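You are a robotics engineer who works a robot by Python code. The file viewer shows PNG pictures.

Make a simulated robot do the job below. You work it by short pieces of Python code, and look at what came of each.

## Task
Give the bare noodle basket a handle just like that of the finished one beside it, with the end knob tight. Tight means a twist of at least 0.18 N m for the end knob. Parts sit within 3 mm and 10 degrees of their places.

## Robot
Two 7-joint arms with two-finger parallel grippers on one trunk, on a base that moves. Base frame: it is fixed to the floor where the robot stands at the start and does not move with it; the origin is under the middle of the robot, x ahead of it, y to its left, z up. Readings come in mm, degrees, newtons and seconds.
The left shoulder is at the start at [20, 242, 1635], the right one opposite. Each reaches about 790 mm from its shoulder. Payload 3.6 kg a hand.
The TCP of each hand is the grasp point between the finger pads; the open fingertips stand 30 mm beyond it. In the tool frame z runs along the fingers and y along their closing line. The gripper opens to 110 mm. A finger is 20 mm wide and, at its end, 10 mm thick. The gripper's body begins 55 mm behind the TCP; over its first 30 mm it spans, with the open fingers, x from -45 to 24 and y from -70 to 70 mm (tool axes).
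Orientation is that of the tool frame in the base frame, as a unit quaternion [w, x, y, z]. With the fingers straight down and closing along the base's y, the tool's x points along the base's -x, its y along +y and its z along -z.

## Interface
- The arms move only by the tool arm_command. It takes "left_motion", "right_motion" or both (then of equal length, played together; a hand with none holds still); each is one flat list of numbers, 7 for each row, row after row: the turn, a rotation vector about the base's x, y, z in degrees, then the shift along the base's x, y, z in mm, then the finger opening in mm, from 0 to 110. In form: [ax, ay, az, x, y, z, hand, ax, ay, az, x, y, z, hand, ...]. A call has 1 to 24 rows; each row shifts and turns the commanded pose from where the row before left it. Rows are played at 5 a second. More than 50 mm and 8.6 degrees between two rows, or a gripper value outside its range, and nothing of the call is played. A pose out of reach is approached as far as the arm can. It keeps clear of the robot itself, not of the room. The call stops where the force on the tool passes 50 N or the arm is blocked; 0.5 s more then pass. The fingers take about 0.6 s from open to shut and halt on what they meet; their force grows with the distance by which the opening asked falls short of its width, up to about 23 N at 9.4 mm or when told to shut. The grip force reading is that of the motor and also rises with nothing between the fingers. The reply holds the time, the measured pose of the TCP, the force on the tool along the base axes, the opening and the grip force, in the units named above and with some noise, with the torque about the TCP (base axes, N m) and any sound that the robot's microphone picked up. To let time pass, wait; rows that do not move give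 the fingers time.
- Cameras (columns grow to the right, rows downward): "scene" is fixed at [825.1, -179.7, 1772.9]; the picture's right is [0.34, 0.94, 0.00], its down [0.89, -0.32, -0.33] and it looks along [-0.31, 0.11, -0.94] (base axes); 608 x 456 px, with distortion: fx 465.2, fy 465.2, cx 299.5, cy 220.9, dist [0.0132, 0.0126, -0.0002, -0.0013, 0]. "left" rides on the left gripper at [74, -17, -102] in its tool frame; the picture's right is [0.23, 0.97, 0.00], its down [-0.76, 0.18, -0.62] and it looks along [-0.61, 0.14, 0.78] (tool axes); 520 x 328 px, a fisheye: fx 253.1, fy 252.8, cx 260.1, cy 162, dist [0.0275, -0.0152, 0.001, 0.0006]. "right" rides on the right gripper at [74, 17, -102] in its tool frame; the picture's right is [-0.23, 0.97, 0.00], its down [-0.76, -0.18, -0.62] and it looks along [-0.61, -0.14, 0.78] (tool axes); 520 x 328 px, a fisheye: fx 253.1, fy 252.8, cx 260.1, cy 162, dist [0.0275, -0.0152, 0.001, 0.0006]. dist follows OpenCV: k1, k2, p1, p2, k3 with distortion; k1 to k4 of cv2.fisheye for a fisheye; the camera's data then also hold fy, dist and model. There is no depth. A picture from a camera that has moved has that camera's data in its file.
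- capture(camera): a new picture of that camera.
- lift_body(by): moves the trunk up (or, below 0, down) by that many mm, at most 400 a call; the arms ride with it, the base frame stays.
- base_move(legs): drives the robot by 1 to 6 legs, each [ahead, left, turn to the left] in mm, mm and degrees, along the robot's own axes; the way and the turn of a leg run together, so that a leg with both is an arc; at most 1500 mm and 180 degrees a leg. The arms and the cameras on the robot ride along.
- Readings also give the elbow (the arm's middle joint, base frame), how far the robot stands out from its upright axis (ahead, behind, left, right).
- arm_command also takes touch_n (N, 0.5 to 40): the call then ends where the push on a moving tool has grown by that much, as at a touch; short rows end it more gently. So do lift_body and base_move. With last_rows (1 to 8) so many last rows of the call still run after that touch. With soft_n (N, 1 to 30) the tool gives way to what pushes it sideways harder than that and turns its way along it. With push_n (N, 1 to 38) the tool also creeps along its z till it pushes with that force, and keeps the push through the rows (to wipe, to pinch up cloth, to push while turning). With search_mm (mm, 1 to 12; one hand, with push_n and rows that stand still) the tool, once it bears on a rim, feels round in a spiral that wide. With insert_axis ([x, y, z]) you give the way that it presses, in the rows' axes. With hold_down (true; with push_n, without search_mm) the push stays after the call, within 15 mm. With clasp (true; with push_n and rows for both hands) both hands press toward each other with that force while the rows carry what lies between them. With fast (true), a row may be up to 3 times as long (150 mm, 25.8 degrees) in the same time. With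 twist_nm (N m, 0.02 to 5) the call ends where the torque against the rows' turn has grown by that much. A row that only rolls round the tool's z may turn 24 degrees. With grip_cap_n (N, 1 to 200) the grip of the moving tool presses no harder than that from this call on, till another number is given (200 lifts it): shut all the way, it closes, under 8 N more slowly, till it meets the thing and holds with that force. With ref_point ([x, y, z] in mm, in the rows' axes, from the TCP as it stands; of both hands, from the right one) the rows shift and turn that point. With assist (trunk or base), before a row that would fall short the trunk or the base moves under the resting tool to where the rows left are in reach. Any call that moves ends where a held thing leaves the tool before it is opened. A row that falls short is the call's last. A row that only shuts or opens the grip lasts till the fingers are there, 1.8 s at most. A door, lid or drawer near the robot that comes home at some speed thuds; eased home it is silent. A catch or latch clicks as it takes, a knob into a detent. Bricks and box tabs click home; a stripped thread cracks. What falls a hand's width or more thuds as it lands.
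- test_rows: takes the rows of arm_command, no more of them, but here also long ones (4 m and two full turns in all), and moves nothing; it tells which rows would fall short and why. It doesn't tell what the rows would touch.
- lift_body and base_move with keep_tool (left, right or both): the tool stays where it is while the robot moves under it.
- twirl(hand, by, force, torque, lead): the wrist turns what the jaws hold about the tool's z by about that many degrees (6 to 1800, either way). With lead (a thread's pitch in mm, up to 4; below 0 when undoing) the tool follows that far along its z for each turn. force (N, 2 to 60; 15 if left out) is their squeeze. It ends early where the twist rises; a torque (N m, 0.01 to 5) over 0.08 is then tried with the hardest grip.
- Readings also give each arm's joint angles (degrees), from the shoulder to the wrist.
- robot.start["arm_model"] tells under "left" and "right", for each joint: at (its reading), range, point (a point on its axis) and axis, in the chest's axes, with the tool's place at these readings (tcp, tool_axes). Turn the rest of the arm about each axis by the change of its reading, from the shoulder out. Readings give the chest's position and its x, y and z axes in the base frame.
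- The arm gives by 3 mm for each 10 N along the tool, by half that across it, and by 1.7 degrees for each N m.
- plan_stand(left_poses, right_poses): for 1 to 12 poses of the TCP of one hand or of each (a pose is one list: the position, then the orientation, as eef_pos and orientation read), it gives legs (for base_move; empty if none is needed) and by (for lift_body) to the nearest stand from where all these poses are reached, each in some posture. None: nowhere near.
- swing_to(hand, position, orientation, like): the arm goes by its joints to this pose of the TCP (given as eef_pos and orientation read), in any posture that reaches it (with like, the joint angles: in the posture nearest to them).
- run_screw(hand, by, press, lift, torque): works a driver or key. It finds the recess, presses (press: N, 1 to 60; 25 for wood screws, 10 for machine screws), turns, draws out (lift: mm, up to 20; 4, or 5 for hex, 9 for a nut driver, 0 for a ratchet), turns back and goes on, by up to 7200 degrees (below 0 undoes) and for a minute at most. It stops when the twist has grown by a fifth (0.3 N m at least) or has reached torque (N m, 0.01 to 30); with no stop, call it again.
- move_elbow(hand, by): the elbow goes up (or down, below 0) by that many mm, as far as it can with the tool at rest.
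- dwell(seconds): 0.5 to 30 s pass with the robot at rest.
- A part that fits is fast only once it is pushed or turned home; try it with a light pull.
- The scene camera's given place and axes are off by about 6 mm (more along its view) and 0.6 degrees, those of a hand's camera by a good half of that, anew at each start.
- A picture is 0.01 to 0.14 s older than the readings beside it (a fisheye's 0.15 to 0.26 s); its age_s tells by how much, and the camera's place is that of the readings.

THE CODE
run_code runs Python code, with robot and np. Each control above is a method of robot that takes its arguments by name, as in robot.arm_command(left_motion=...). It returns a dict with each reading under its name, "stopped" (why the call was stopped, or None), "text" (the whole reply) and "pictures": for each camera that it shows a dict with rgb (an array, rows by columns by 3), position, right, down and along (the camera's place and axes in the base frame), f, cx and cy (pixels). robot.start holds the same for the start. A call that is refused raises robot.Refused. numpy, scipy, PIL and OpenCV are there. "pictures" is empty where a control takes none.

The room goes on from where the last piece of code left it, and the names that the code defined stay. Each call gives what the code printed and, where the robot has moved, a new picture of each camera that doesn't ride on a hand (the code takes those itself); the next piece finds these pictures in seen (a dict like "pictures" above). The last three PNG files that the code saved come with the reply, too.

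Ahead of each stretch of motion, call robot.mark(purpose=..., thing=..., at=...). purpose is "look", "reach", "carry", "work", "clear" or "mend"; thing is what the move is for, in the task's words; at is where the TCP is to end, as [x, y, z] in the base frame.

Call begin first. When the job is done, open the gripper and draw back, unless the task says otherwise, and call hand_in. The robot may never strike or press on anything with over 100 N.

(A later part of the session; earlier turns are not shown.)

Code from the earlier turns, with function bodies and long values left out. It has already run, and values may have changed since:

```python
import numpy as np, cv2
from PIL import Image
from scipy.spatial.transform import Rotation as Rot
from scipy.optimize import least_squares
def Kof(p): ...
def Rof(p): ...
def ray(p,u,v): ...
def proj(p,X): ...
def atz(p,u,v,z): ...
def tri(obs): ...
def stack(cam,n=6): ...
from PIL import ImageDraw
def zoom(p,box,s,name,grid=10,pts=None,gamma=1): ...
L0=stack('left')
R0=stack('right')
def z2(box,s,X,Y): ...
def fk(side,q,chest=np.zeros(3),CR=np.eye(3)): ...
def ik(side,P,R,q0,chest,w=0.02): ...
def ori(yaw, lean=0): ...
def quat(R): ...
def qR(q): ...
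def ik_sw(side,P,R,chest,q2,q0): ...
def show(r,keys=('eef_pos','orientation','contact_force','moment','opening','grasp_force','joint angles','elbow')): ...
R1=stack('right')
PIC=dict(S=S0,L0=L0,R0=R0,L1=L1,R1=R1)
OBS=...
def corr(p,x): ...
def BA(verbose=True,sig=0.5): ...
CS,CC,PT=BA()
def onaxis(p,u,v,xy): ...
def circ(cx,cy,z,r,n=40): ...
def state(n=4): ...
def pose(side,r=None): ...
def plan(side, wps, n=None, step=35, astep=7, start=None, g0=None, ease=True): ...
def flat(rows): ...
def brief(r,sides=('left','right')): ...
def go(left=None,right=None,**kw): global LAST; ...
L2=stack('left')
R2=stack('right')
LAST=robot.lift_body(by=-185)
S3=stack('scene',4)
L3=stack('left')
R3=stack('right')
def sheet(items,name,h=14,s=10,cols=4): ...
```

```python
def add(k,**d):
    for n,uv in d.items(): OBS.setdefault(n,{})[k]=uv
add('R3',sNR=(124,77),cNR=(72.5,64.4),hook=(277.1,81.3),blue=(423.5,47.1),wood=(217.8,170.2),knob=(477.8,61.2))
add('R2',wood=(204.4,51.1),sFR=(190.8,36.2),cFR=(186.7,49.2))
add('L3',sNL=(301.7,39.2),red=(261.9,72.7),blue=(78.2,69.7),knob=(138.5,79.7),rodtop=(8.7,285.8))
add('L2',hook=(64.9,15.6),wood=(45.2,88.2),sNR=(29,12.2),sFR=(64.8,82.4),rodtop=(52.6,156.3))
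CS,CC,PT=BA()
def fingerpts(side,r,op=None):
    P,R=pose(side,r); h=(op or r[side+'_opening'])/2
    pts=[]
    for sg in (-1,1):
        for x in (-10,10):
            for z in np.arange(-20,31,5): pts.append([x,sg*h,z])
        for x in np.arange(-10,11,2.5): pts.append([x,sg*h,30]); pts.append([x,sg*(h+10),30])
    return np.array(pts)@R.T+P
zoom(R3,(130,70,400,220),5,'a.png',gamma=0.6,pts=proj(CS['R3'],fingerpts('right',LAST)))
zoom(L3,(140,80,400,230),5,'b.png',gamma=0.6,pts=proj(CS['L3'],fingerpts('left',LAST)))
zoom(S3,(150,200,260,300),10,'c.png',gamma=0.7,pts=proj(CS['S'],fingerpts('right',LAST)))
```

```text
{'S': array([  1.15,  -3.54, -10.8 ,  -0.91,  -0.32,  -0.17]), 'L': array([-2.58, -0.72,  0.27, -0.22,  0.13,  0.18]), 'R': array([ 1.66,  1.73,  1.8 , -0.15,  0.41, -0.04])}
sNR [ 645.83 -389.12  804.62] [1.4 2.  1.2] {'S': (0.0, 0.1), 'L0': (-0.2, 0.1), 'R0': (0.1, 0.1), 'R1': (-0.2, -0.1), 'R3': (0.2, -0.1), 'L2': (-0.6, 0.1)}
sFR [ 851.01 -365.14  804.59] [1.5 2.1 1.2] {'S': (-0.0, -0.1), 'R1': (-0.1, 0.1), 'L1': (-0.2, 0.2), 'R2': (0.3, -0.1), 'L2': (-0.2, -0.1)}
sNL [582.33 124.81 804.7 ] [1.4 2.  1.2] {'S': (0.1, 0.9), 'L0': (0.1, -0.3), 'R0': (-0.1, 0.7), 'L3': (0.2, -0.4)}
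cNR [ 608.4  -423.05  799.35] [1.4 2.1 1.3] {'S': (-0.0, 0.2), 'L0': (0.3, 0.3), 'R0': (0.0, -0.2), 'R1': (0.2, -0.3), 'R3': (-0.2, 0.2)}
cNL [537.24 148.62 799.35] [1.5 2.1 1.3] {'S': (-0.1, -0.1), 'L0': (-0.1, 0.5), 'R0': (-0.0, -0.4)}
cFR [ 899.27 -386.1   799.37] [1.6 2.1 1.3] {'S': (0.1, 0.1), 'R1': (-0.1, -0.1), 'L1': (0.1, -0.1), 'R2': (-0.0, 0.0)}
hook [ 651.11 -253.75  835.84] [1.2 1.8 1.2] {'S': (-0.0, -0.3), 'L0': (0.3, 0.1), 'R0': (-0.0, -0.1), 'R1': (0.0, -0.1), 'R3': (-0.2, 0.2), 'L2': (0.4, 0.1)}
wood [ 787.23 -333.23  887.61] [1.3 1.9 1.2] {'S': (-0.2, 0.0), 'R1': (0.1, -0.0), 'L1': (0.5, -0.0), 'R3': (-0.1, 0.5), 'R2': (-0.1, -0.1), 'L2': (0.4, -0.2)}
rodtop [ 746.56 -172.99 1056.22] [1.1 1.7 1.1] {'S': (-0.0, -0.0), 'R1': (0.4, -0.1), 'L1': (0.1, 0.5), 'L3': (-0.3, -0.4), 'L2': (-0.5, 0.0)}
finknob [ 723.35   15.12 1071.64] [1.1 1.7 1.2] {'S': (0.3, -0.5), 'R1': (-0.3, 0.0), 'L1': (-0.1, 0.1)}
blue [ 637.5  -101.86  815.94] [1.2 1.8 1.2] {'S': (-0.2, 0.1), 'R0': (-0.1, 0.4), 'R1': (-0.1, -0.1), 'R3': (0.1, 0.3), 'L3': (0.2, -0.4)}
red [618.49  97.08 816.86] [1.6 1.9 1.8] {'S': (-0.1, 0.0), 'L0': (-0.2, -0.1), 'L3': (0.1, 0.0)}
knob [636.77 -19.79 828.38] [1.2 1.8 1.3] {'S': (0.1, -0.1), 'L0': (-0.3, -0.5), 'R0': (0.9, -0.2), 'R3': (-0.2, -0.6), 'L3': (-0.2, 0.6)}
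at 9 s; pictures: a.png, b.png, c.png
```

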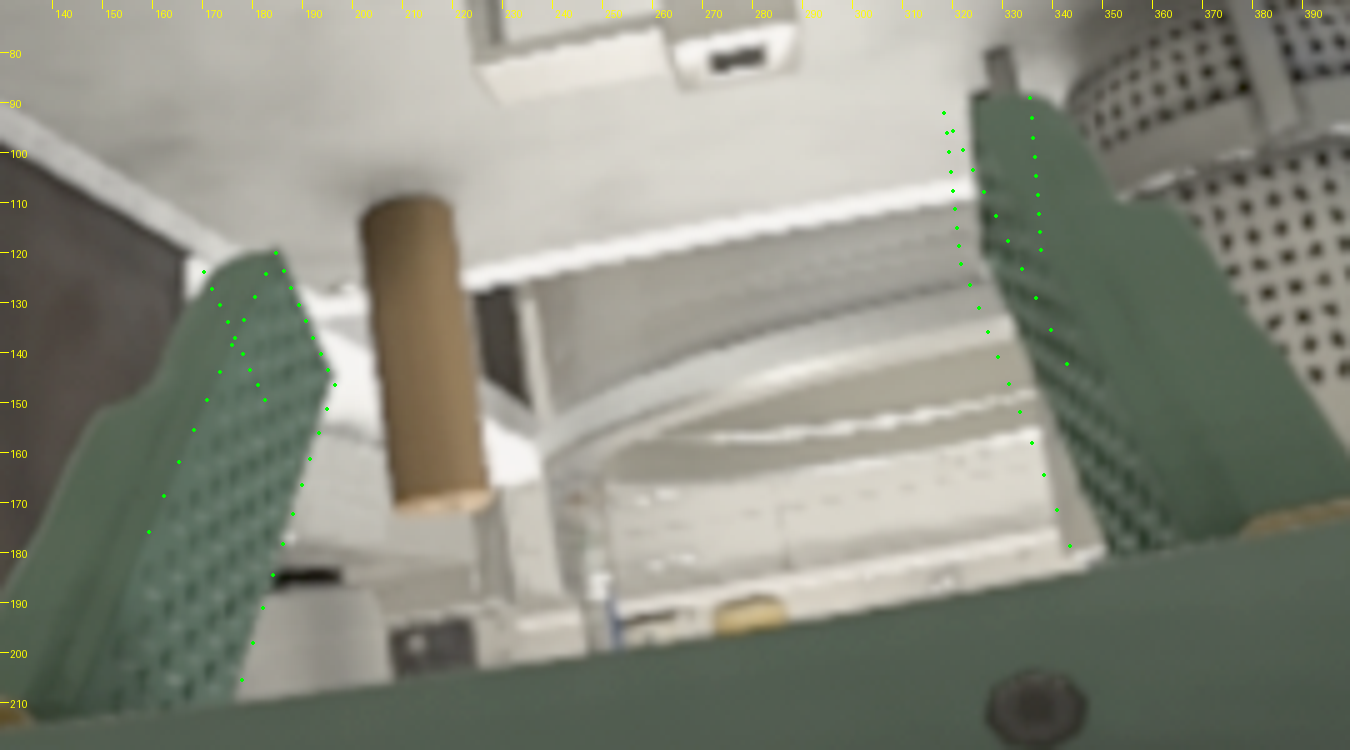

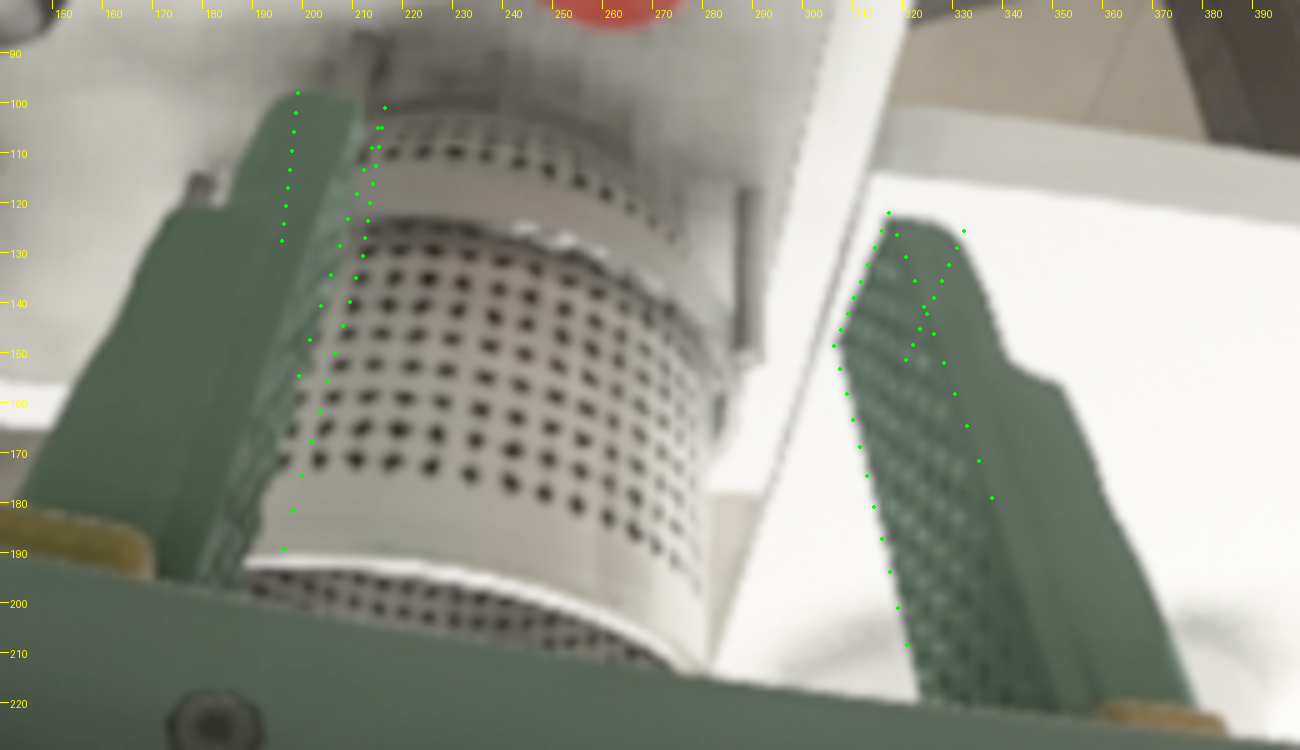

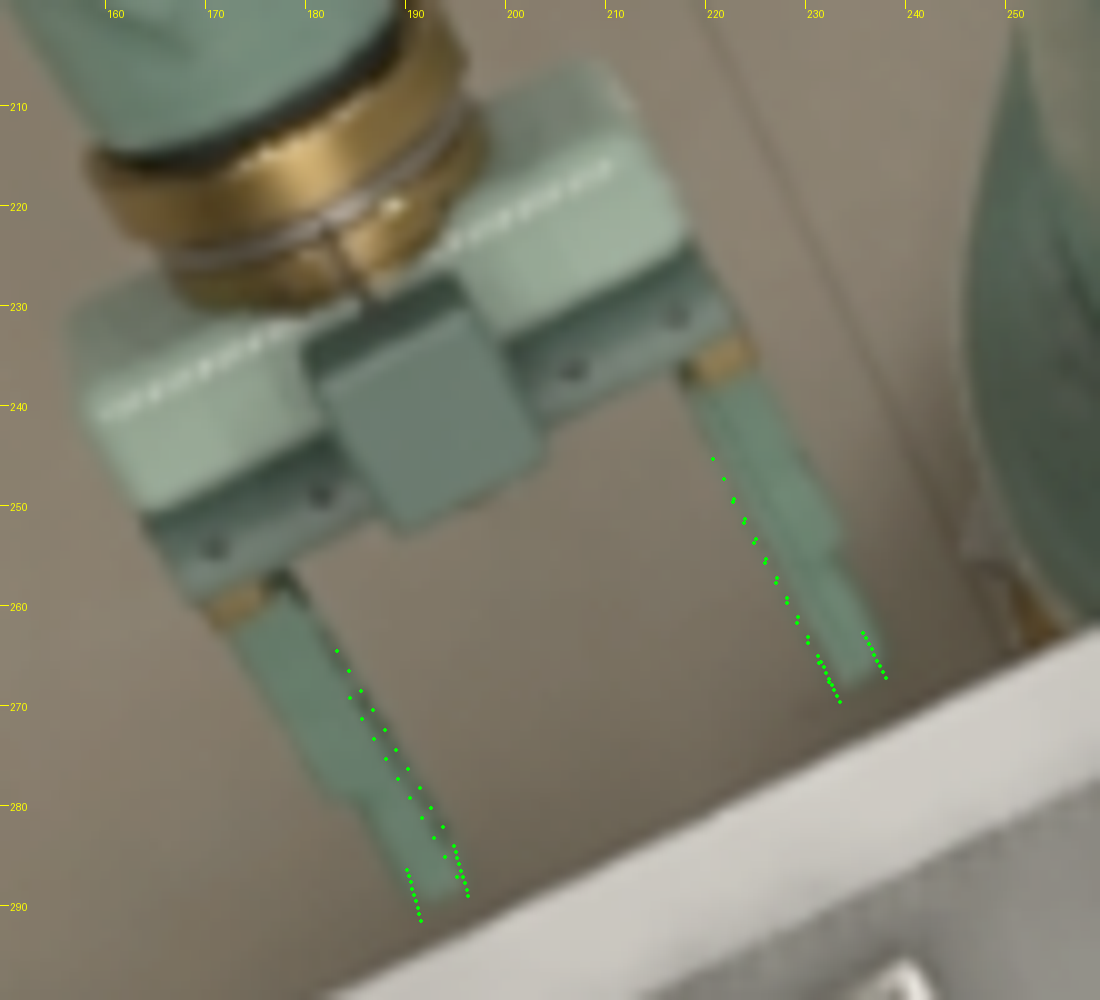

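```python
TCAM={'R':dict(pos=np.array([74,17,-102.]),R=np.array([[-0.23,0.97,0],[-0.76,-0.18,-0.62],[-0.61,-0.14,0.78]]).T),'L':None}
# nominal camera-in-tool from a picture and its readings
def camtool(p,side,r):
    P,R=pose(side,r); return R.T@(p['position']-P), R.T@Rof(p)
for k,s in (('R0','right'),('L0','left')):
    pp=robot.start['pictures'].get(s)
    print(k,camtool(PIC[k],s,robot.start))
for k,s in (('R3','right'),('L3','left')): print(k,camtool(PIC[k],s,LAST))
def tile(p,cs,name,h=16,s=10,g=0.6,cols=4):
    tiles=[]
    for pp,(u,v) in zip(p,cs):
        u0,v0=int(u)-h,int(v)-h
        a=(255*(pp['rgb']/255.)**g).astype(np.uint8)
        im=Image.fromarray(a).crop((u0,v0,u0+2*h+1,v0+2*h+1)).resize(((2*h+1)*s,)*2,Image.BICUBIC)
        d=ImageDraw.Draw(im)
        for x in range((u0//5+1)*5,u0+2*h+1,5):
            X=(x-u0+.5)*s; d.line([X,0,X,6],fill=(255,255,0)); d.text((X-6,7),str(x),fill=(255,255,0))
            for y in range((v0//5+1)*5,v0+2*h+1,5): d.point([X,(y-v0+.5)*s],fill=(255,0,0))
        for y in range((v0//5+1)*5,v0+2*h+1,5):
            Y=(y-v0+.5)*s; d.line([0,Y,6,Y],fill=(255,255,0)); d.text((8,Y-5),str(y),fill=(255,255,0))
        tiles.append(im)
    W=tiles[0].size[0]; rows=(len(tiles)+cols-1)//cols
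    out=Image.new('RGB',(W*cols,W*rows))
    for i,t in enumerate(tiles): out.paste(t,((i%cols)*W,(i//cols)*W))
    out.save(name)
tile([R3,R3,R3,R3,R0,R0,R0,R0,R1,R1,R1,R1],[(185,120),(196,145),(325,90),(326,120),(165,126),(175,149),(350,86),(351,116),(165,126),(175,149),(350,86),(351,116)],'a.png')
tile([L3,L3,L3,L3,L2,L2,L2,L2,L0,L0,L0,L0],[(211,100),(210,130),(317,123),(307,148)]*2+[(169,93),(168,122),(355,132),(343,153)],'b.png')
```

```text
R0 (array([  73.2 ,   15.7 , -100.68]), array([[-0.23, -0.76, -0.61],
       [ 0.97, -0.18, -0.14],
       [-0.  , -0.62,  0.78]]))
L0 (array([  73.77,  -16.45, -101.3 ]), array([[ 0.23, -0.76, -0.61],
       [ 0.97,  0.18,  0.14],
       [-0.  , -0.62,  0.78]]))
R3 (array([  73.11,   19.  , -100.02]), array([[-0.23, -0.76, -0.61],
       [ 0.97, -0.18, -0.14],
       [ 0.  , -0.62,  0.78]]))
L3 (array([  73.52,  -17.75, -100.06]), array([[ 0.23, -0.76, -0.61],
       [ 0.97,  0.18,  0.14],
       [-0.  , -0.62,  0.78]]))
at 9 s; pictures: a.png, b.png
```

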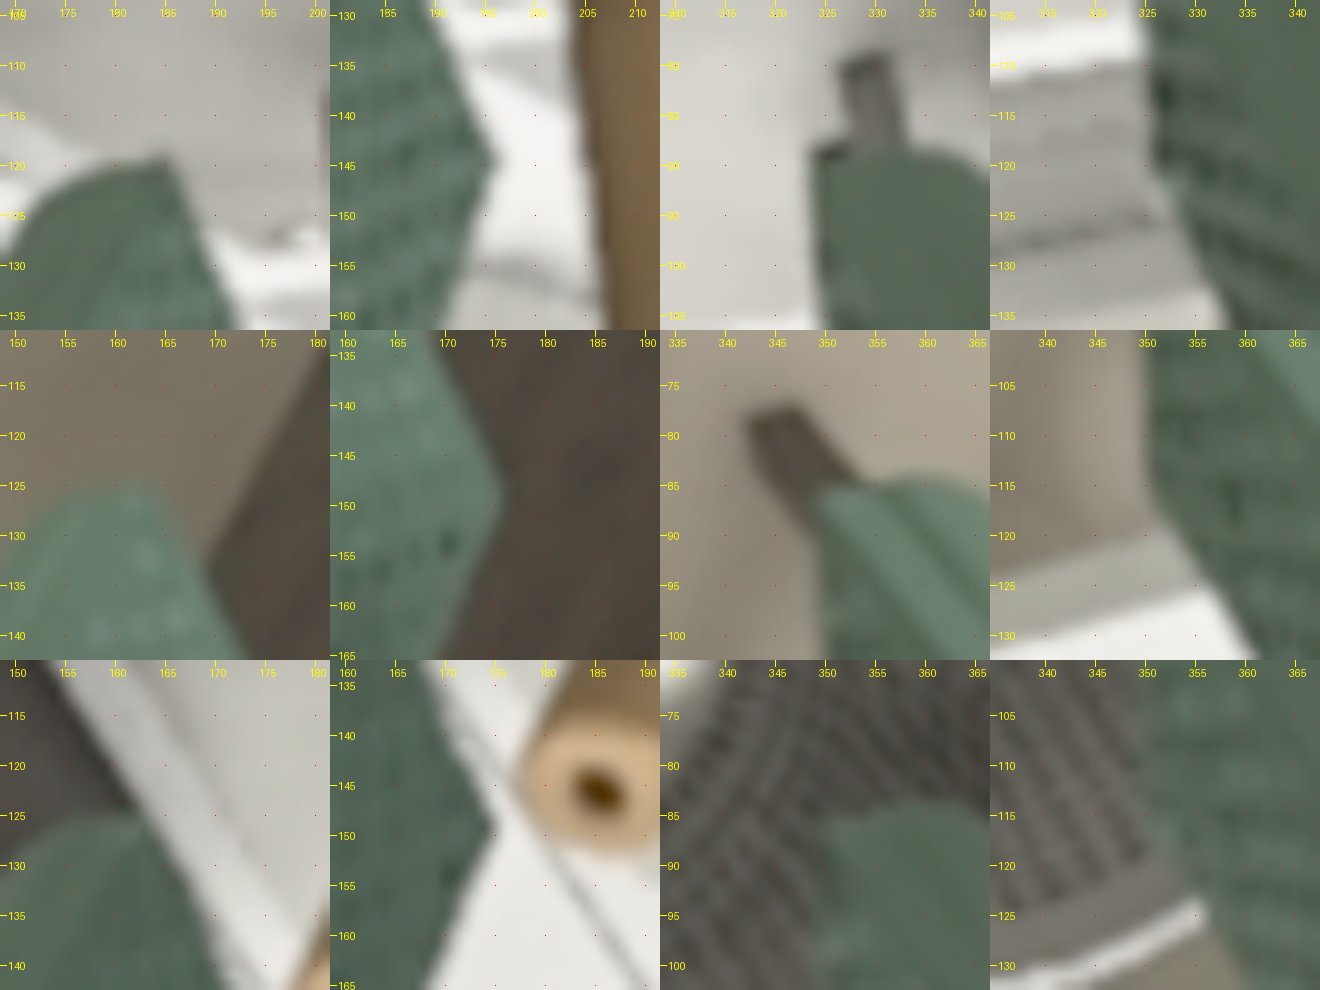

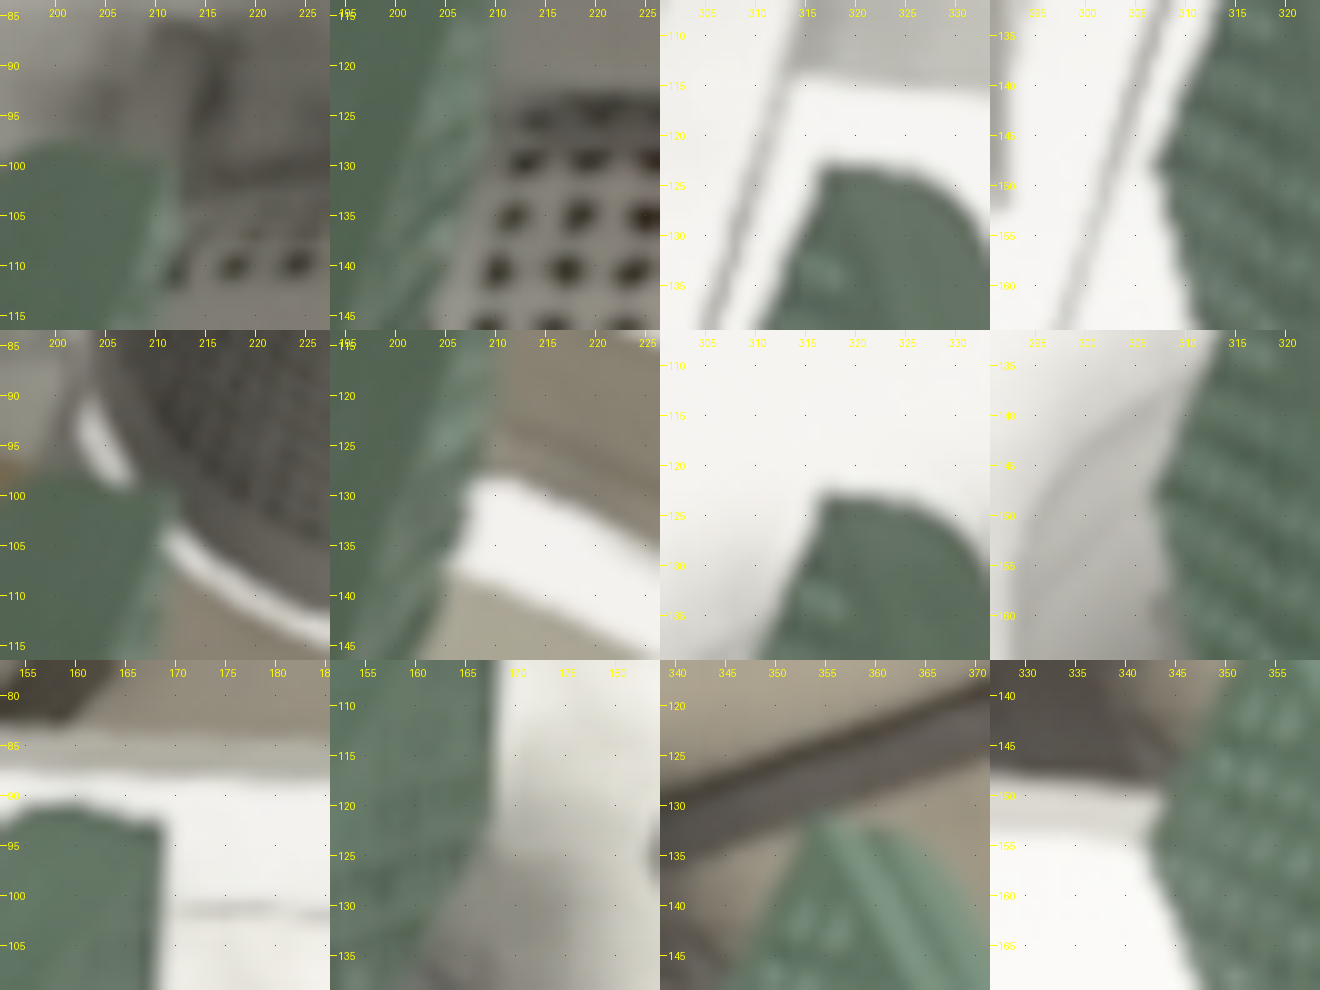

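```python
for c in ['right','left']:
    ps=[robot.capture(camera=c) for i in range(8)]
    print(np.array([p['pictures'][c]['position'] for p in ps]))
    print(np.array([p['pictures'][c]['along'] for p in ps]).std(0)*57)
print(ps[0]['text'],ps[0]['taken'])
print(R3['position'],L3['position'])
for s in ('right','left'):
    p,R,_=fk(s,LAST[s+'_joint angles'],np.array(LAST['chest position']),np.array(LAST['chest axes']).T); print(p,LAST[s+'_eef_pos'])
```

```text
[[ 452.2 -284.   922.9]
 [ 452.2 -284.   922.9]
 [ 452.2 -284.   922.9]
 [ 452.2 -284.   922.9]
 [ 452.2 -284.   922.9]
 [ 452.2 -284.   922.9]
 [ 452.2 -284.   922.9]
 [ 452.2 -284.   922.9]]
[0. 0. 0.]
[[ 474.7   87.6 1002.1]
 [ 474.7   87.6 1002.1]
 [ 474.7   87.6 1002.1]
 [ 474.7   87.6 1002.1]
 [ 474.7   87.6 1002.1]
 [ 474.7   87.6 1002.1]
 [ 474.7   87.6 1002.1]
 [ 474.7   87.6 1002.1]]
[0. 0. 0.]
taken 
[ 452.2 -284.   922.9] [ 474.7   87.6 1002.1]
[ 576.68 -283.15  904.19] [576.1, -283.3, 904.0]
[579.19  98.48 932.72] [578.6, 99.8, 932.9]
at 9 s; pictures: none, as the robot has not moved
```

```python
FO={'R':[(79.5,-1,10,185.4,119.0),(79.5,-1,-10,195.8,144.6),(79.5,1,10,323.3,88.8),(79.5,1,-10,325.3,120),(110,-1,10,164,124.5),(110,-1,-10,175.5,149),(110,1,10,349,85.3),(110,1,-10,350.3,116)],
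    'L':[(60,-1,10,212.2,99.5),(60,1,10,316.7,122.4),(60,1,-10,306.8,147.6),(110,-1,10,169.2,92.6),(110,-1,-10,167.7,123),(110,1,10,353.5,130.5),(110,1,-10,342.3,155)]}
def toolcam(k):
    side='right' if k=='R' else 'left'
    _,Rc=camtool(PIC[k+'0'],side,robot.start); _,Rc2=camtool(PIC[k+'3'],side,LAST)
    Rc=Rot.from_matrix([Rc,Rc2]).mean().as_matrix()
    p=dict(PIC[k+'0']); p['position']=np.array([73.6,17.0 if k=='R' else -17.0,-101.3]); p['right'],p['down'],p['along']=Rc.T
    return p
TC={k:toolcam(k) for k in 'RL'}
def BA(verbose=True,sig=0.5):
    names=list(OBS); pn=[k for k in PIC if k!='S']
    X0=np.array([PT[n] if n in PT else tri([(PIC[k],*uv) for k,uv in OBS[n].items()])[0] for n in names])
    def cams(x):
        C={'S':x[:6],'L':x[6:12],'R':x[12:18]}
        out={'S':corr(PIC['S'],C['S'])}
        for i,k in enumerate(pn): out[k]=corr(PIC[k],C[k[0]]+x[21+6*i:27+6*i])
        return out,C
    n0=21+6*len(pn)
    def f(x):
        cs,C=cams(x); X=x[n0:].reshape(-1,3); res=[]
        for n,P in zip(names,X):
            for k,uv in OBS[n].items(): res+=list((proj(cs[k],P)-uv)/sig)
        res+=list(C['S']/[4,4,8,.5,.5,.5])+list(C['L']/[2,2,4,.3,.3,.3])+list(C['R']/[2,2,4,.3,.3,.3])
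        res+=list((x[21:n0].reshape(-1,6)/[.6,.6,.6,.08,.08,.08]).ravel())
        Z={n:P for n,P in zip(names,X)}
        res+=[(Z['sNR'][2]-Z['sFR'][2])/.3,(Z['sNR'][2]-Z['sNL'][2])/.3,(Z['cNR'][2]-Z['cNL'][2])/.3,(Z['cNR'][2]-Z['cFR'][2])/.3]
        res+=list(x[18:21]/[1.5,1,1])
        for k in 'RL':
            c=corr(TC[k],C[k])
            for op,sg,xx,u,v in FO[k]: res+=list((proj(c,[xx+np.sign(xx)*x[19],sg*(op/2+x[18]),30+x[20]])-[u,v])/0.6)
        return np.array(res)
    s=least_squares(f,np.r_[np.zeros(n0),X0.ravel()],loss='soft_l1',f_scale=2)
    cs,C=cams(s.x); X=s.x[n0:].reshape(-1,3)
    cov=np.linalg.inv(s.jac.T@s.jac); sd=np.sqrt(np.diag(cov))
    if verbose:
        print(C,'pad',s.x[18:21],'finger res',(s.fun[-30:]*.6).round(1))
        print({k:s.x[21+6*i:24+6*i].round(1).tolist() for i,k in enumerate(pn)})
        for i,(n,P) in enumerate(zip(names,X)): print(n,P,sd[n0+3*i:n0+3*i+3].round(1),{k:tuple((proj(cs[k],P)-uv).round(1).tolist()) for k,uv in OBS[n].items()})
    return cs,C,dict(zip(names,X))
CS,CC,PT=BA()
# hook model fit
def hookpts(x,y,zt,yaw,w=11,h=20,L=43,aw=9,ad=3,lip=26):
    P=dict(t1=(-w,w,0),t2=(-w,-w,0),t3=(w,-w,0),t4=(w,w,0),b1=(-w,w,-h),b2=(-w,-w,-h),a1=(-aw,-L,-ad),a2=(aw,-L,-ad),l1=(-aw,-L,-lip))
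    R=Rot.from_euler('z',yaw,degrees=True).as_matrix()
    return {k:R@np.array(v)+[x,y,zt] for k,v in P.items()}
b=(210,35)
HO=[('R3',k,z2(b,13,*xy)) for k,xy in dict(t1=(1035,510),t2=(708,570),t3=(730,700),t4=(1040,642),b1=(978,248),b2=(650,315),a1=(190,627),a2=(262,728),l1=(148,275)).items()]
HO+=[('R1',k,z2((170,20),16,*xy)) for k,xy in dict(t4=(805,390),t3=(590,475),a1=(210,440),a2=(295,595)).items()]
HO+=[('S',k,z2((195,280),14,*xy)) for k,xy in dict(t1=(640,218),t4=(710,345),t3=(580,425),a1=(325,400),a2=(370,520)).items()]
s=least_squares(lambda x:np.concatenate([proj(CS[c],hookpts(*x)[k])-uv for c,k,uv in HO]),[651,-254,836,9,11,20,43,9,3,26],loss='soft_l1')
print(s.x,s.fun.round(1)); HK=s.x
```

```text
{'S': array([  2.17,  -3.49, -11.65,  -0.92,  -0.39,  -0.21]), 'L': array([-1.74, -1.28,  0.9 , -0.28,  0.04,  0.09]), 'R': array([ 1.84,  3.17,  2.26, -0.1 ,  0.41, -0.13])} pad [ 1.49 -0.12 -0.18] finger res [-0.3 -0.3  0.7  0.2 -0.3  1.   0.7 -0.3 -0.6 -0.2  0.2  0.4 -0.3  0.4 -0.2 -0.4 -0.4  0.2  0.8 -0.5 -0.1  0.4  0.2 -0.1  0.4 -1.2  0.2  0.3 -0.9
  0.2]
{'L0': [-0.1, 0.1, 0.1], 'R0': [0.3, 0.1, -0.3], 'L1': [-0.2, 0.7, 0.2], 'R1': [0.2, -0.8, -0.1], 'L2': [-0.2, 0.1, -0.2], 'R2': [0.3, -0.2, -0.0], 'L3': [-0.2, -0.2, -0.1], 'R3': [-0.5, -0.1, 0.1]}
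sNR [ 646.63 -389.42  805.21] [1.2 1.  1.1] {'S': (0.0, 0.1), 'L0': (-0.2, 0.1), 'R0': (0.0, 0.1), 'R1': (-0.2, -0.1), 'R3': (0.3, -0.2), 'L2': (-0.6, 0.1)}
sFR [ 851.8  -365.24  805.18] [1.5 1.1 1.1] {'S': (-0.0, -0.1), 'R1': (-0.2, 0.2), 'L1': (-0.2, 0.1), 'R2': (0.4, -0.1), 'L2': (-0.1, -0.2)}
sNL [582.28 124.55 805.27] [1.1 0.7 1.1] {'S': (0.0, 0.7), 'L0': (0.1, -0.3), 'R0': (0.1, 0.7), 'L3': (0.1, -0.3)}
cNR [ 609.23 -423.46  800.02] [1.2 1.2 1.1] {'S': (-0.1, 0.2), 'L0': (0.3, 0.3), 'R0': (-0.1, -0.1), 'R1': (0.1, -0.3), 'R3': (-0.1, 0.1)}
cNL [537.41 148.17 800.  ] [1.2 1.  1.1] {'S': (-0.1, -0.1), 'L0': (-0.1, 0.6), 'R0': (0.1, -0.3)}
cFR [ 900.05 -386.14  800.03] [1.6 1.2 1.1] {'S': (0.1, 0.1), 'R1': (-0.2, 0.1), 'L1': (0.2, -0.2), 'R2': (0.0, 0.0)}
hook [ 651.75 -253.87  836.35] [1.1 0.6 0.9] {'S': (0.0, -0.4), 'L0': (0.2, 0.2), 'R0': (-0.1, -0.1), 'R1': (0.1, -0.1), 'R3': (-0.2, 0.1), 'L2': (0.3, 0.1)}
wood [ 787.99 -333.24  888.18] [1.2 0.8 1. ] {'S': (-0.2, 0.0), 'R1': (0.0, 0.1), 'L1': (0.5, -0.1), 'R3': (-0.1, 0.6), 'R2': (-0.0, -0.2), 'L2': (0.5, -0.2)}
rodtop [ 747.11 -172.83 1056.53] [0.9 0.6 0.9] {'S': (-0.0, -0.0), 'R1': (0.4, -0.2), 'L1': (-0.1, 0.6), 'L3': (-0.1, -0.4), 'L2': (-0.5, 0.1)}
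finknob [ 723.87   15.39 1071.56] [0.9 0.6 1.1] {'S': (0.3, -0.4), 'R1': (-0.2, -0.1), 'L1': (-0.1, 0.1)}
blue [ 637.96 -101.92  816.12] [1.  0.7 1. ] {'S': (-0.1, 0.1), 'R0': (-0.1, 0.3), 'R1': (0.1, -0.1), 'R3': (0.0, 0.1), 'L3': (0.1, -0.2)}
red [618.7   97.06 816.77] [1.3 0.7 1.7] {'S': (-0.1, 0.0), 'L0': (-0.1, -0.1), 'L3': (0.1, 0.1)}
knob [637.17 -19.71 828.43] [1.  0.7 1. ] {'S': (0.2, -0.1), 'L0': (-0.2, -0.5), 'R0': (1.0, -0.2), 'R3': (-0.2, -0.7), 'L3': (-0.3, 0.8)}
[ 651.82 -253.67  836.17    7.9    10.6    19.09   43.29    9.      4.48   31.55] [-0.  -0.1 -0.7  0.1  0.5 -0.1  0.2  0.  -0.1  0.2  0.1 -0.2  0.1 -0.  -0.1  0.   0.  -0.  -0.2  0.1  0.3  0.5  0.  -0.3  0.1  0.2  0.6 -0.  -0.
  0.2 -0.3 -0.7 -0.4  0.2 -0.  -0.4]
at 9 s; pictures: none, as the robot has not moved
```

```python
def rimfit(k,guess,name=None):
    # bright rim ridge points
    p=CS[k]; g=PIC[k]['rgb'].astype(float).mean(2); out=[]
    from scipy.ndimage import map_coordinates
    cx,cy,z,r=guess
    for a in np.radians(np.arange(0,360,10)):
        rs=np.linspace(r-5,r+5,41); uv=proj(p,np.c_[cx+rs*np.cos(a),cy+rs*np.sin(a),np.full(41,z)])
        v=map_coordinates(g,[uv[:,1],uv[:,0]],order=3); i=v.argmax()
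        if 4<i<36 and v[i]-max(v[0],v[-1])>15: out.append(uv[i])
    return np.array(out)
g=[752,-103,927,59]
for it in range(3):
    E={k:rimfit(k,g) for k in ['S','R1','L1','L2','R2']}
    def f(x): return np.concatenate([[np.hypot(*(atz(CS[k],u,v,x[2])[:2]-x[:2]))-x[3] for u,v in E[k]] for k in E])
    s=least_squares(f,g,loss='soft_l1',f_scale=.5); g=s.x; print(g,{k:len(v) for k,v in E.items()},s.fun.std())
RIM=g
d=RIM[:2]-PT['rodtop'][:2]; print('yaw of bare',np.degrees(np.arctan2(d[1],d[0]))-90,np.linalg.norm(d))
g=[716,85,927,59]
for it in range(3):
    E={k:rimfit(k,g) for k in ['S','R1','L1','L2','R2']}
    s=least_squares(f,g,loss='soft_l1',f_scale=.5); g=s.x
print(g); d=g[:2]-PT['finknob'][:2]; print('yaw of fin',np.degrees(np.arctan2(d[1],d[0]))-90,np.linalg.norm(d))
def sq(cx,cy,z,w,yaw,n=7):
    t=np.linspace(-w,w,n); P=np.vstack([np.c_[t,0*t+w],np.c_[t,0*t-w],np.c_[0*t+w,t],np.c_[0*t-w,t]])
    a=np.radians(yaw); R=np.array([[np.cos(a),-np.sin(a)],[np.sin(a),np.cos(a)]])
    return np.c_[P@R.T+[cx,cy],np.full(len(P),z)]
rx,ry,rz=PT['rodtop']
pts=np.vstack([sq(rx,ry,931,9,7),sq(rx,ry,931,4,7,2),sq(rx,ry,949,4,7,2),circ(rx,ry,1034,4,12),circ(rx,ry,rz,3,12)])
zoom(R2,(300,25,340,70),20,'a.png',pts=proj(CS['R2'],pts))
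zoom(R1,(265,95,305,135),20,'b.png',pts=proj(CS['R1'],pts))
zoom(R1,(275,155,315,195),20,'c.png',pts=proj(CS['R1'],pts))
```

```text
[ 738.64 -107.79  919.86   58.12] {'S': 5, 'R1': 1, 'L1': 4, 'L2': 3, 'R2': 3} 0.5305157448237786
[ 739.77 -107.41  919.61   58.08] {'S': 31, 'R1': 21, 'L1': 14, 'L2': 31, 'R2': 27} 0.697841322079666
[ 739.77 -107.44  919.62   58.08] {'S': 31, 'R1': 21, 'L1': 16, 'L2': 31, 'R2': 26} 0.7348627526352189
yaw of bare 6.404373769172921 65.80747172141301
[717.07  82.26 920.01  58.58]
yaw of fin 5.805528098646562 67.22014789390384
at 9 s; pictures: a.png, b.png, c.png
```

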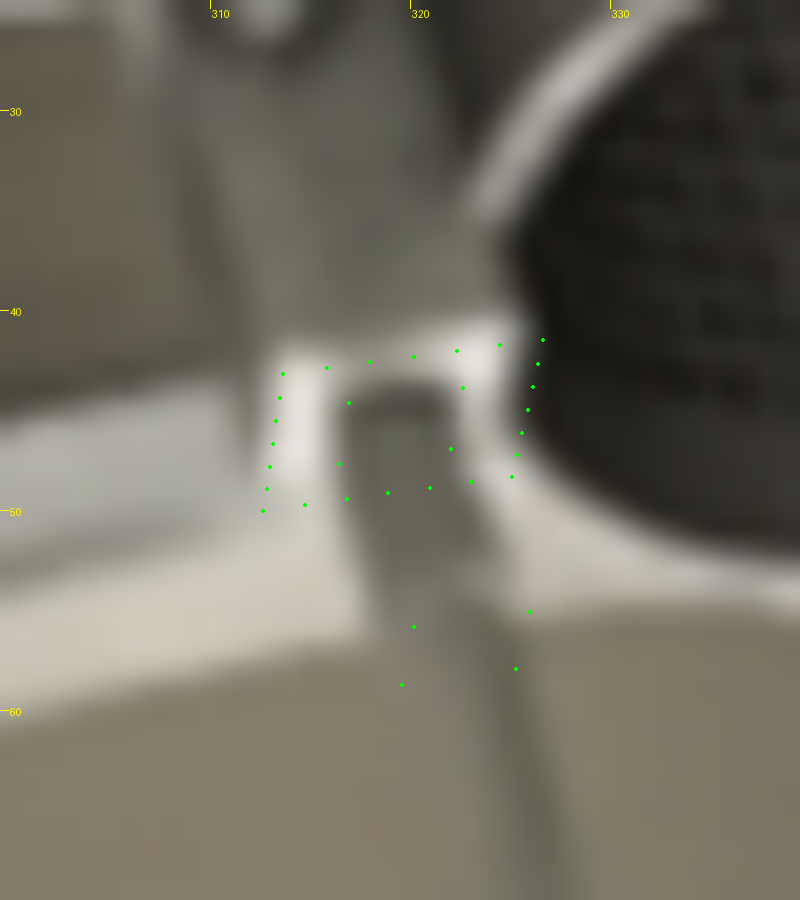

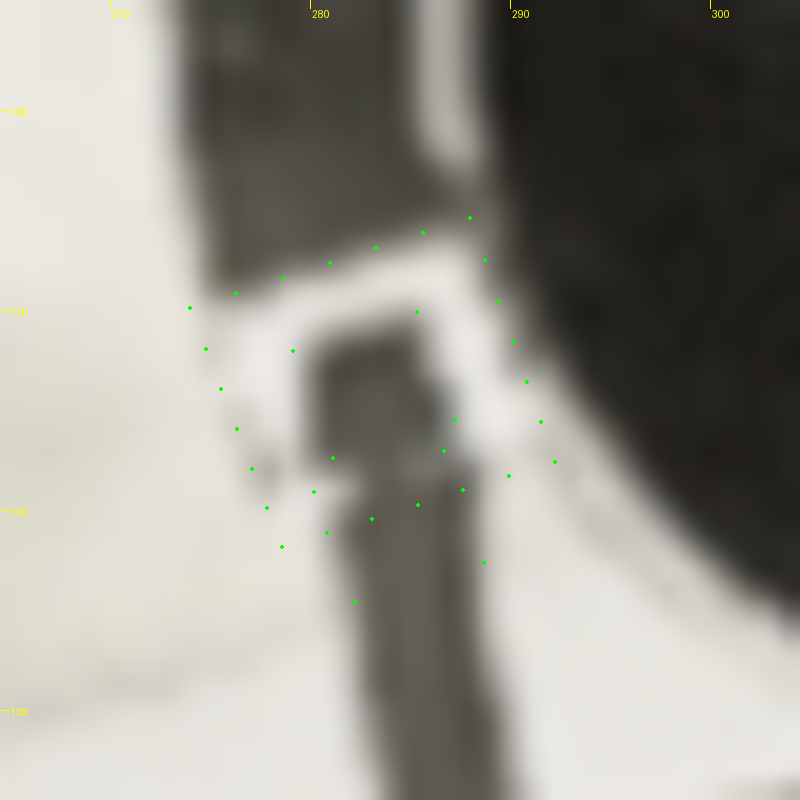

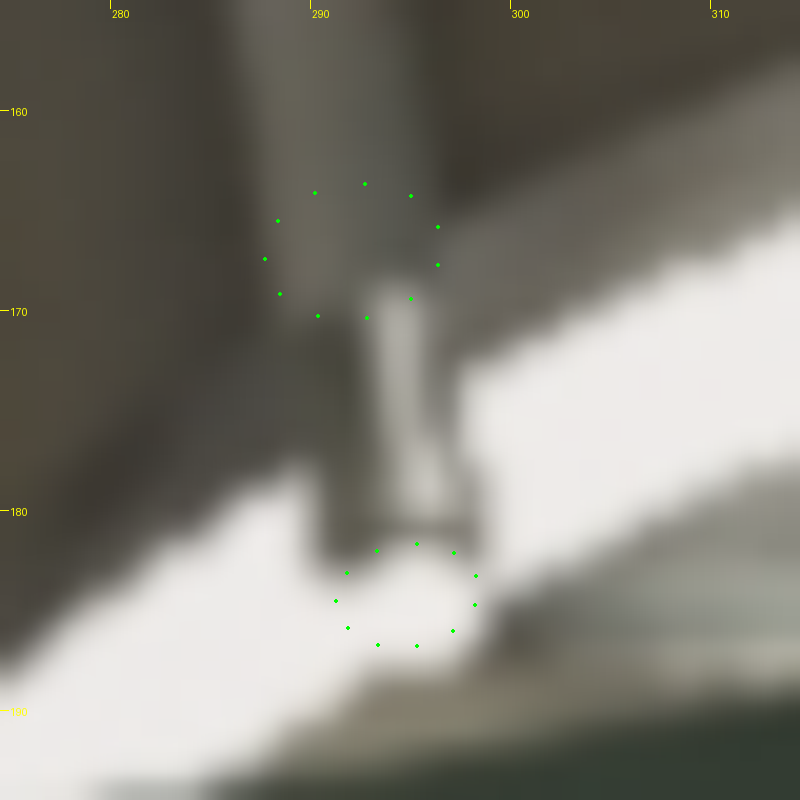

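```python
Rg=ori(7.9,45)
hy=np.array([-np.sin(np.radians(7.9)),np.cos(np.radians(7.9)),0])
gp=np.array([HK[0],HK[1],828.])-16.35*hy
Tg=gp-19*Rg[:,2]; print(Tg)
def estpose(side,cam):
    # blend of reading, joint model and camera place
    P,R=pose(side); k='R' if side=='right' else 'L'
    Rt=Rof(cam)@Rof(TC[k]).T; U,_,Vt=np.linalg.svd(Rt); Rt=U@Vt
    Pc=cam['position']-Rt@TC[k]['position']
    return (P+Pc)/2,Rot.from_matrix([R,Rt]).mean().as_matrix(),P,Pc
P,R,Pa,Pb=estpose('right',R3); print(Pa,Pb)
robot.mark(purpose='reach',thing='hook',at=Tg.round().tolist())
go(right=plan('right',[(Tg,Rg,72)],start=(P,R),n=5))
R4=stack('right'); S4=stack('scene',4); print(estpose('right',R4)[2:])
c=corr(R4,CC['R'])
zoom(R4,(150,60,400,220),5,'a.png',pts=proj(c,np.array(list(hookpts(*HK).values()))))
```

```text
[ 640.76 -271.71  841.44]
[ 576.1 -283.3  904. ] [ 577.04 -281.24  903.55]
t 10.9 stopped: None
right [641.5, -270.4, 842.0] z [0.701, 0.1, -0.706] y [-0.138, 0.99, 0.003] F [0.2, -0.2, 0.3] M [0.01, -0.02, 0.02] open 72.6 0.1 
   q [-13.8, 19.5, -15.1, 74.9, 14.7, -13.4, 10.5] elbow [286.1, -316.4, 1160.5]
  # right joints allow a turn about the tool's z of: [120.0, -340.0]
chest [316.1, 18.1, 1451.9]
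(array([ 641.5, -270.4,  842. ]), array([ 642.57, -269.82,  841.12]))
at 11 s; pictures: scene, a.png
```

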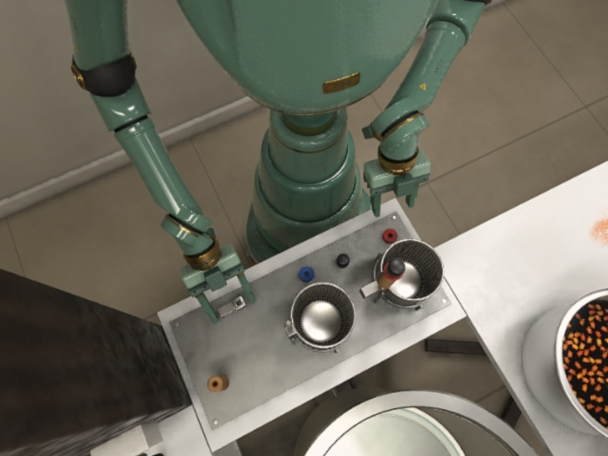

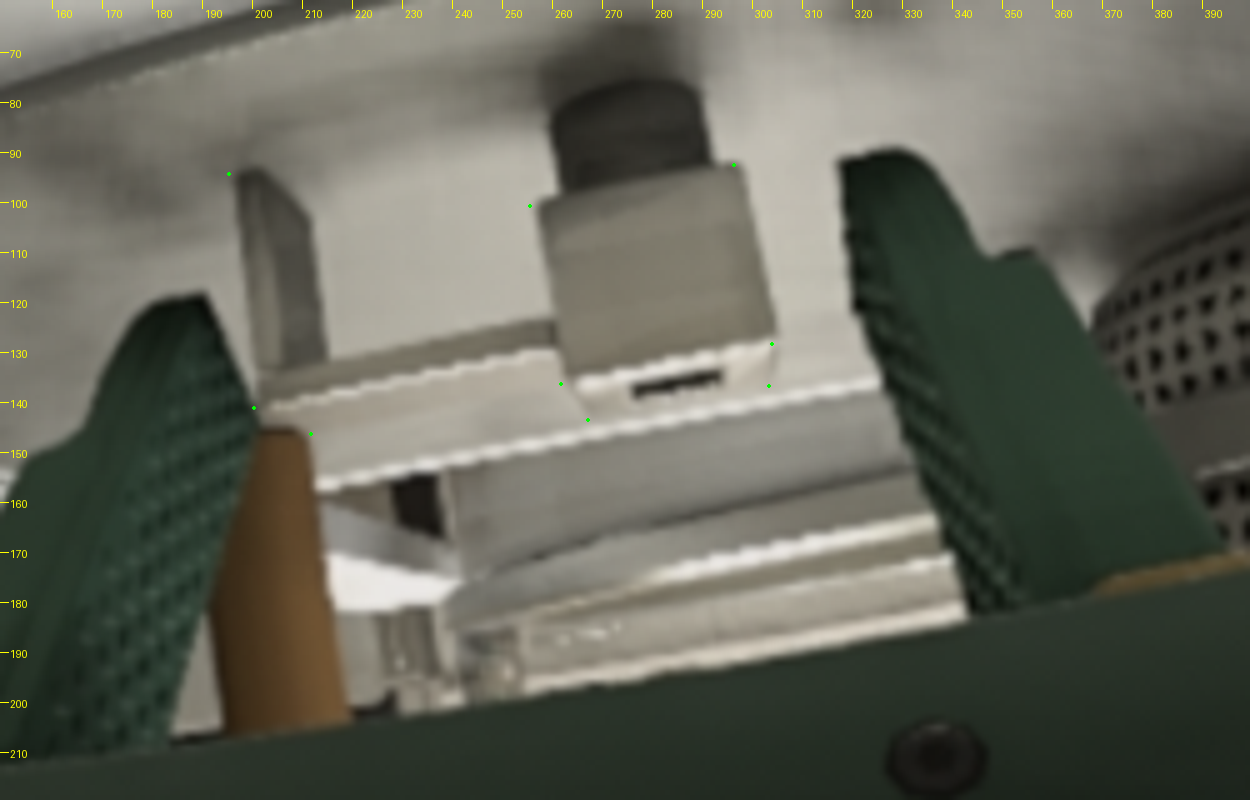

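```python
go(right=[[0,0,0,0,0,0,40]])
R5=stack('right'); S5=stack('scene',6); print(estpose('right',R5)[2:])
c=corr(R5,CC['R'])
zoom(R5,(180,70,340,170),8,'a.png',pts=proj(c,np.array(list(hookpts(*HK).values()))))
```

```text
t 11.4 stopped: None
right [641.6, -270.4, 841.7] z [0.701, 0.1, -0.706] y [-0.138, 0.99, 0.003] F [-0.4, -0.6, 0.4] M [0.0, 0.02, 0.03] open 54.6 22.5 
   q [-13.7, 19.5, -15.1, 74.8, 14.7, -13.4, 10.5] elbow [286.1, -316.4, 1160.5]
  # right joints allow a turn about the tool's z of: [120.0, -340.0]
chest [316.3, 18.2, 1451.9]
(array([ 641.6, -270.4,  841.7]), array([ 642.76, -269.79,  840.86]))
at 11 s; pictures: scene, a.png
```

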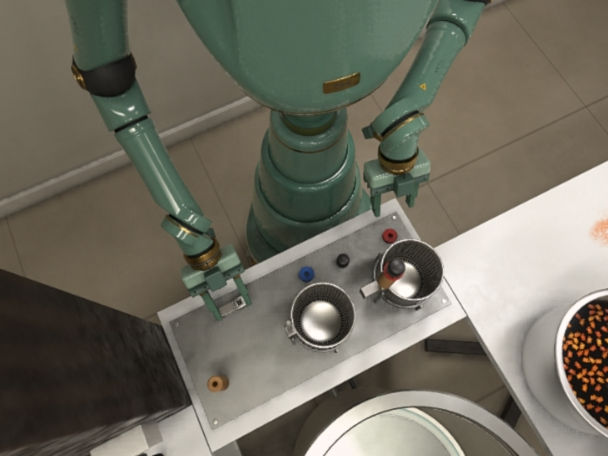

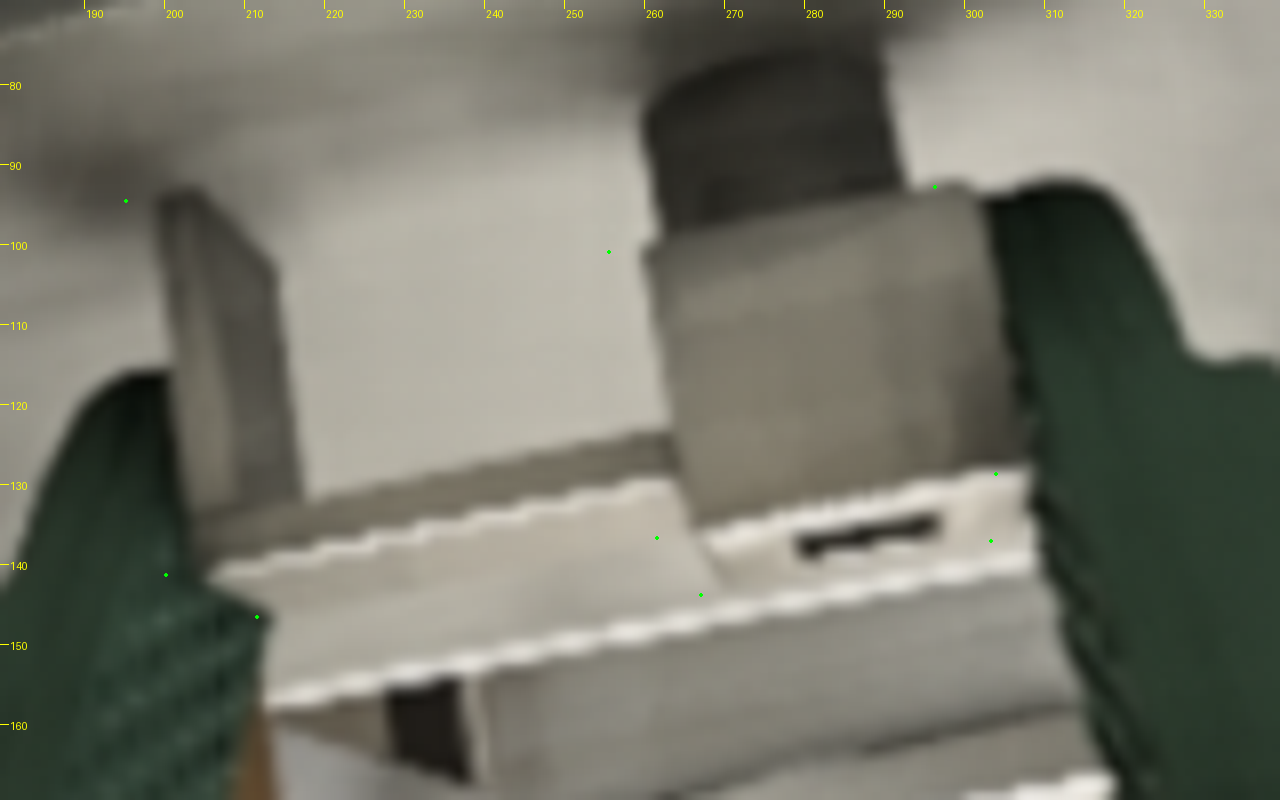

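```python
P,R,Pa,Pb=estpose('right',R5)
Rh=ori(6.5,45)
wp=[(Pb+[0,0,22],R,40),(Pb+[25,45,150],Rh,40),(Pb+[66,78,247],Rh,40),(np.array([737.8,-190.4,1090.4]),Rh,40)]
rows=plan('right',wp,start=(Pb,R),g0=40,step=32); print(rows)
print(robot.test_rows(right_motion=flat(rows))['text'])
robot.mark(purpose='carry',thing='hook onto the rod of the bare basket',at=[738,-190,1090])
go(right=rows)
R6=stack('right'); S6=stack('scene',8); L6=stack('left'); print(estpose('right',R6)[2:])
c=corr(R6,CC['R'])
zoom(R6,(180,20,340,170),7,'a.png',pts=proj(c,np.vstack([circ(rx,ry,rz,4,12),circ(rx,ry,1034,4,12)])))
zoom(S6,(245,285,325,355),14,'b.png',pts=proj(CS['S'],circ(rx,ry,rz,4,12)))
```

```text
[[ 0.    0.    0.    0.    0.   12.83 40.  ]
 [-0.02  0.01 -0.15  0.45  0.99 23.39 40.  ]
 [-0.03  0.01 -0.28  3.05  6.52 26.79 40.  ]
 [-0.03  0.01 -0.28  5.23 10.55 26.28 40.  ]
 [-0.03  0.01 -0.28  6.59 12.16 25.88 40.  ]
 [-0.03  0.01 -0.28  7.13 11.35 25.62 40.  ]
 [-0.01  0.   -0.1   7.13  9.54 27.2  40.  ]
 [ 0.    0.    0.    8.17 10.49 31.44 40.  ]
 [ 0.    0.    0.   10.34  9.5  28.42 40.  ]
 [ 0.    0.    0.   13.59  6.13 17.4  40.  ]
 [ 0.    0.    0.   18.92  1.81  3.7  40.  ]
 [ 0.    0.    0.   14.44  0.34  0.6  40.  ]]
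every row is in reach
t 14.4 stopped: None
right [735.9, -193.4, 1088.7] z [0.696, 0.081, -0.713] y [-0.112, 0.994, 0.004] F [0.0, 0.5, -0.3] M [0.03, 0.05, 0.02] open 54.6 23.4 
   q [-5.1, 7.4, -8.5, 119.4, 26.3, -80.4, 27.8] elbow [330.3, -260.1, 1139.8]
  # right joints allow a turn about the tool's z of: [20.0, -310.0]
chest [316.2, 18.2, 1451.9]
(array([ 735.9, -193.4, 1088.7]), array([ 735.67, -192.4 , 1087.43]))
at 14 s; pictures: scene, a.png, b.png
```

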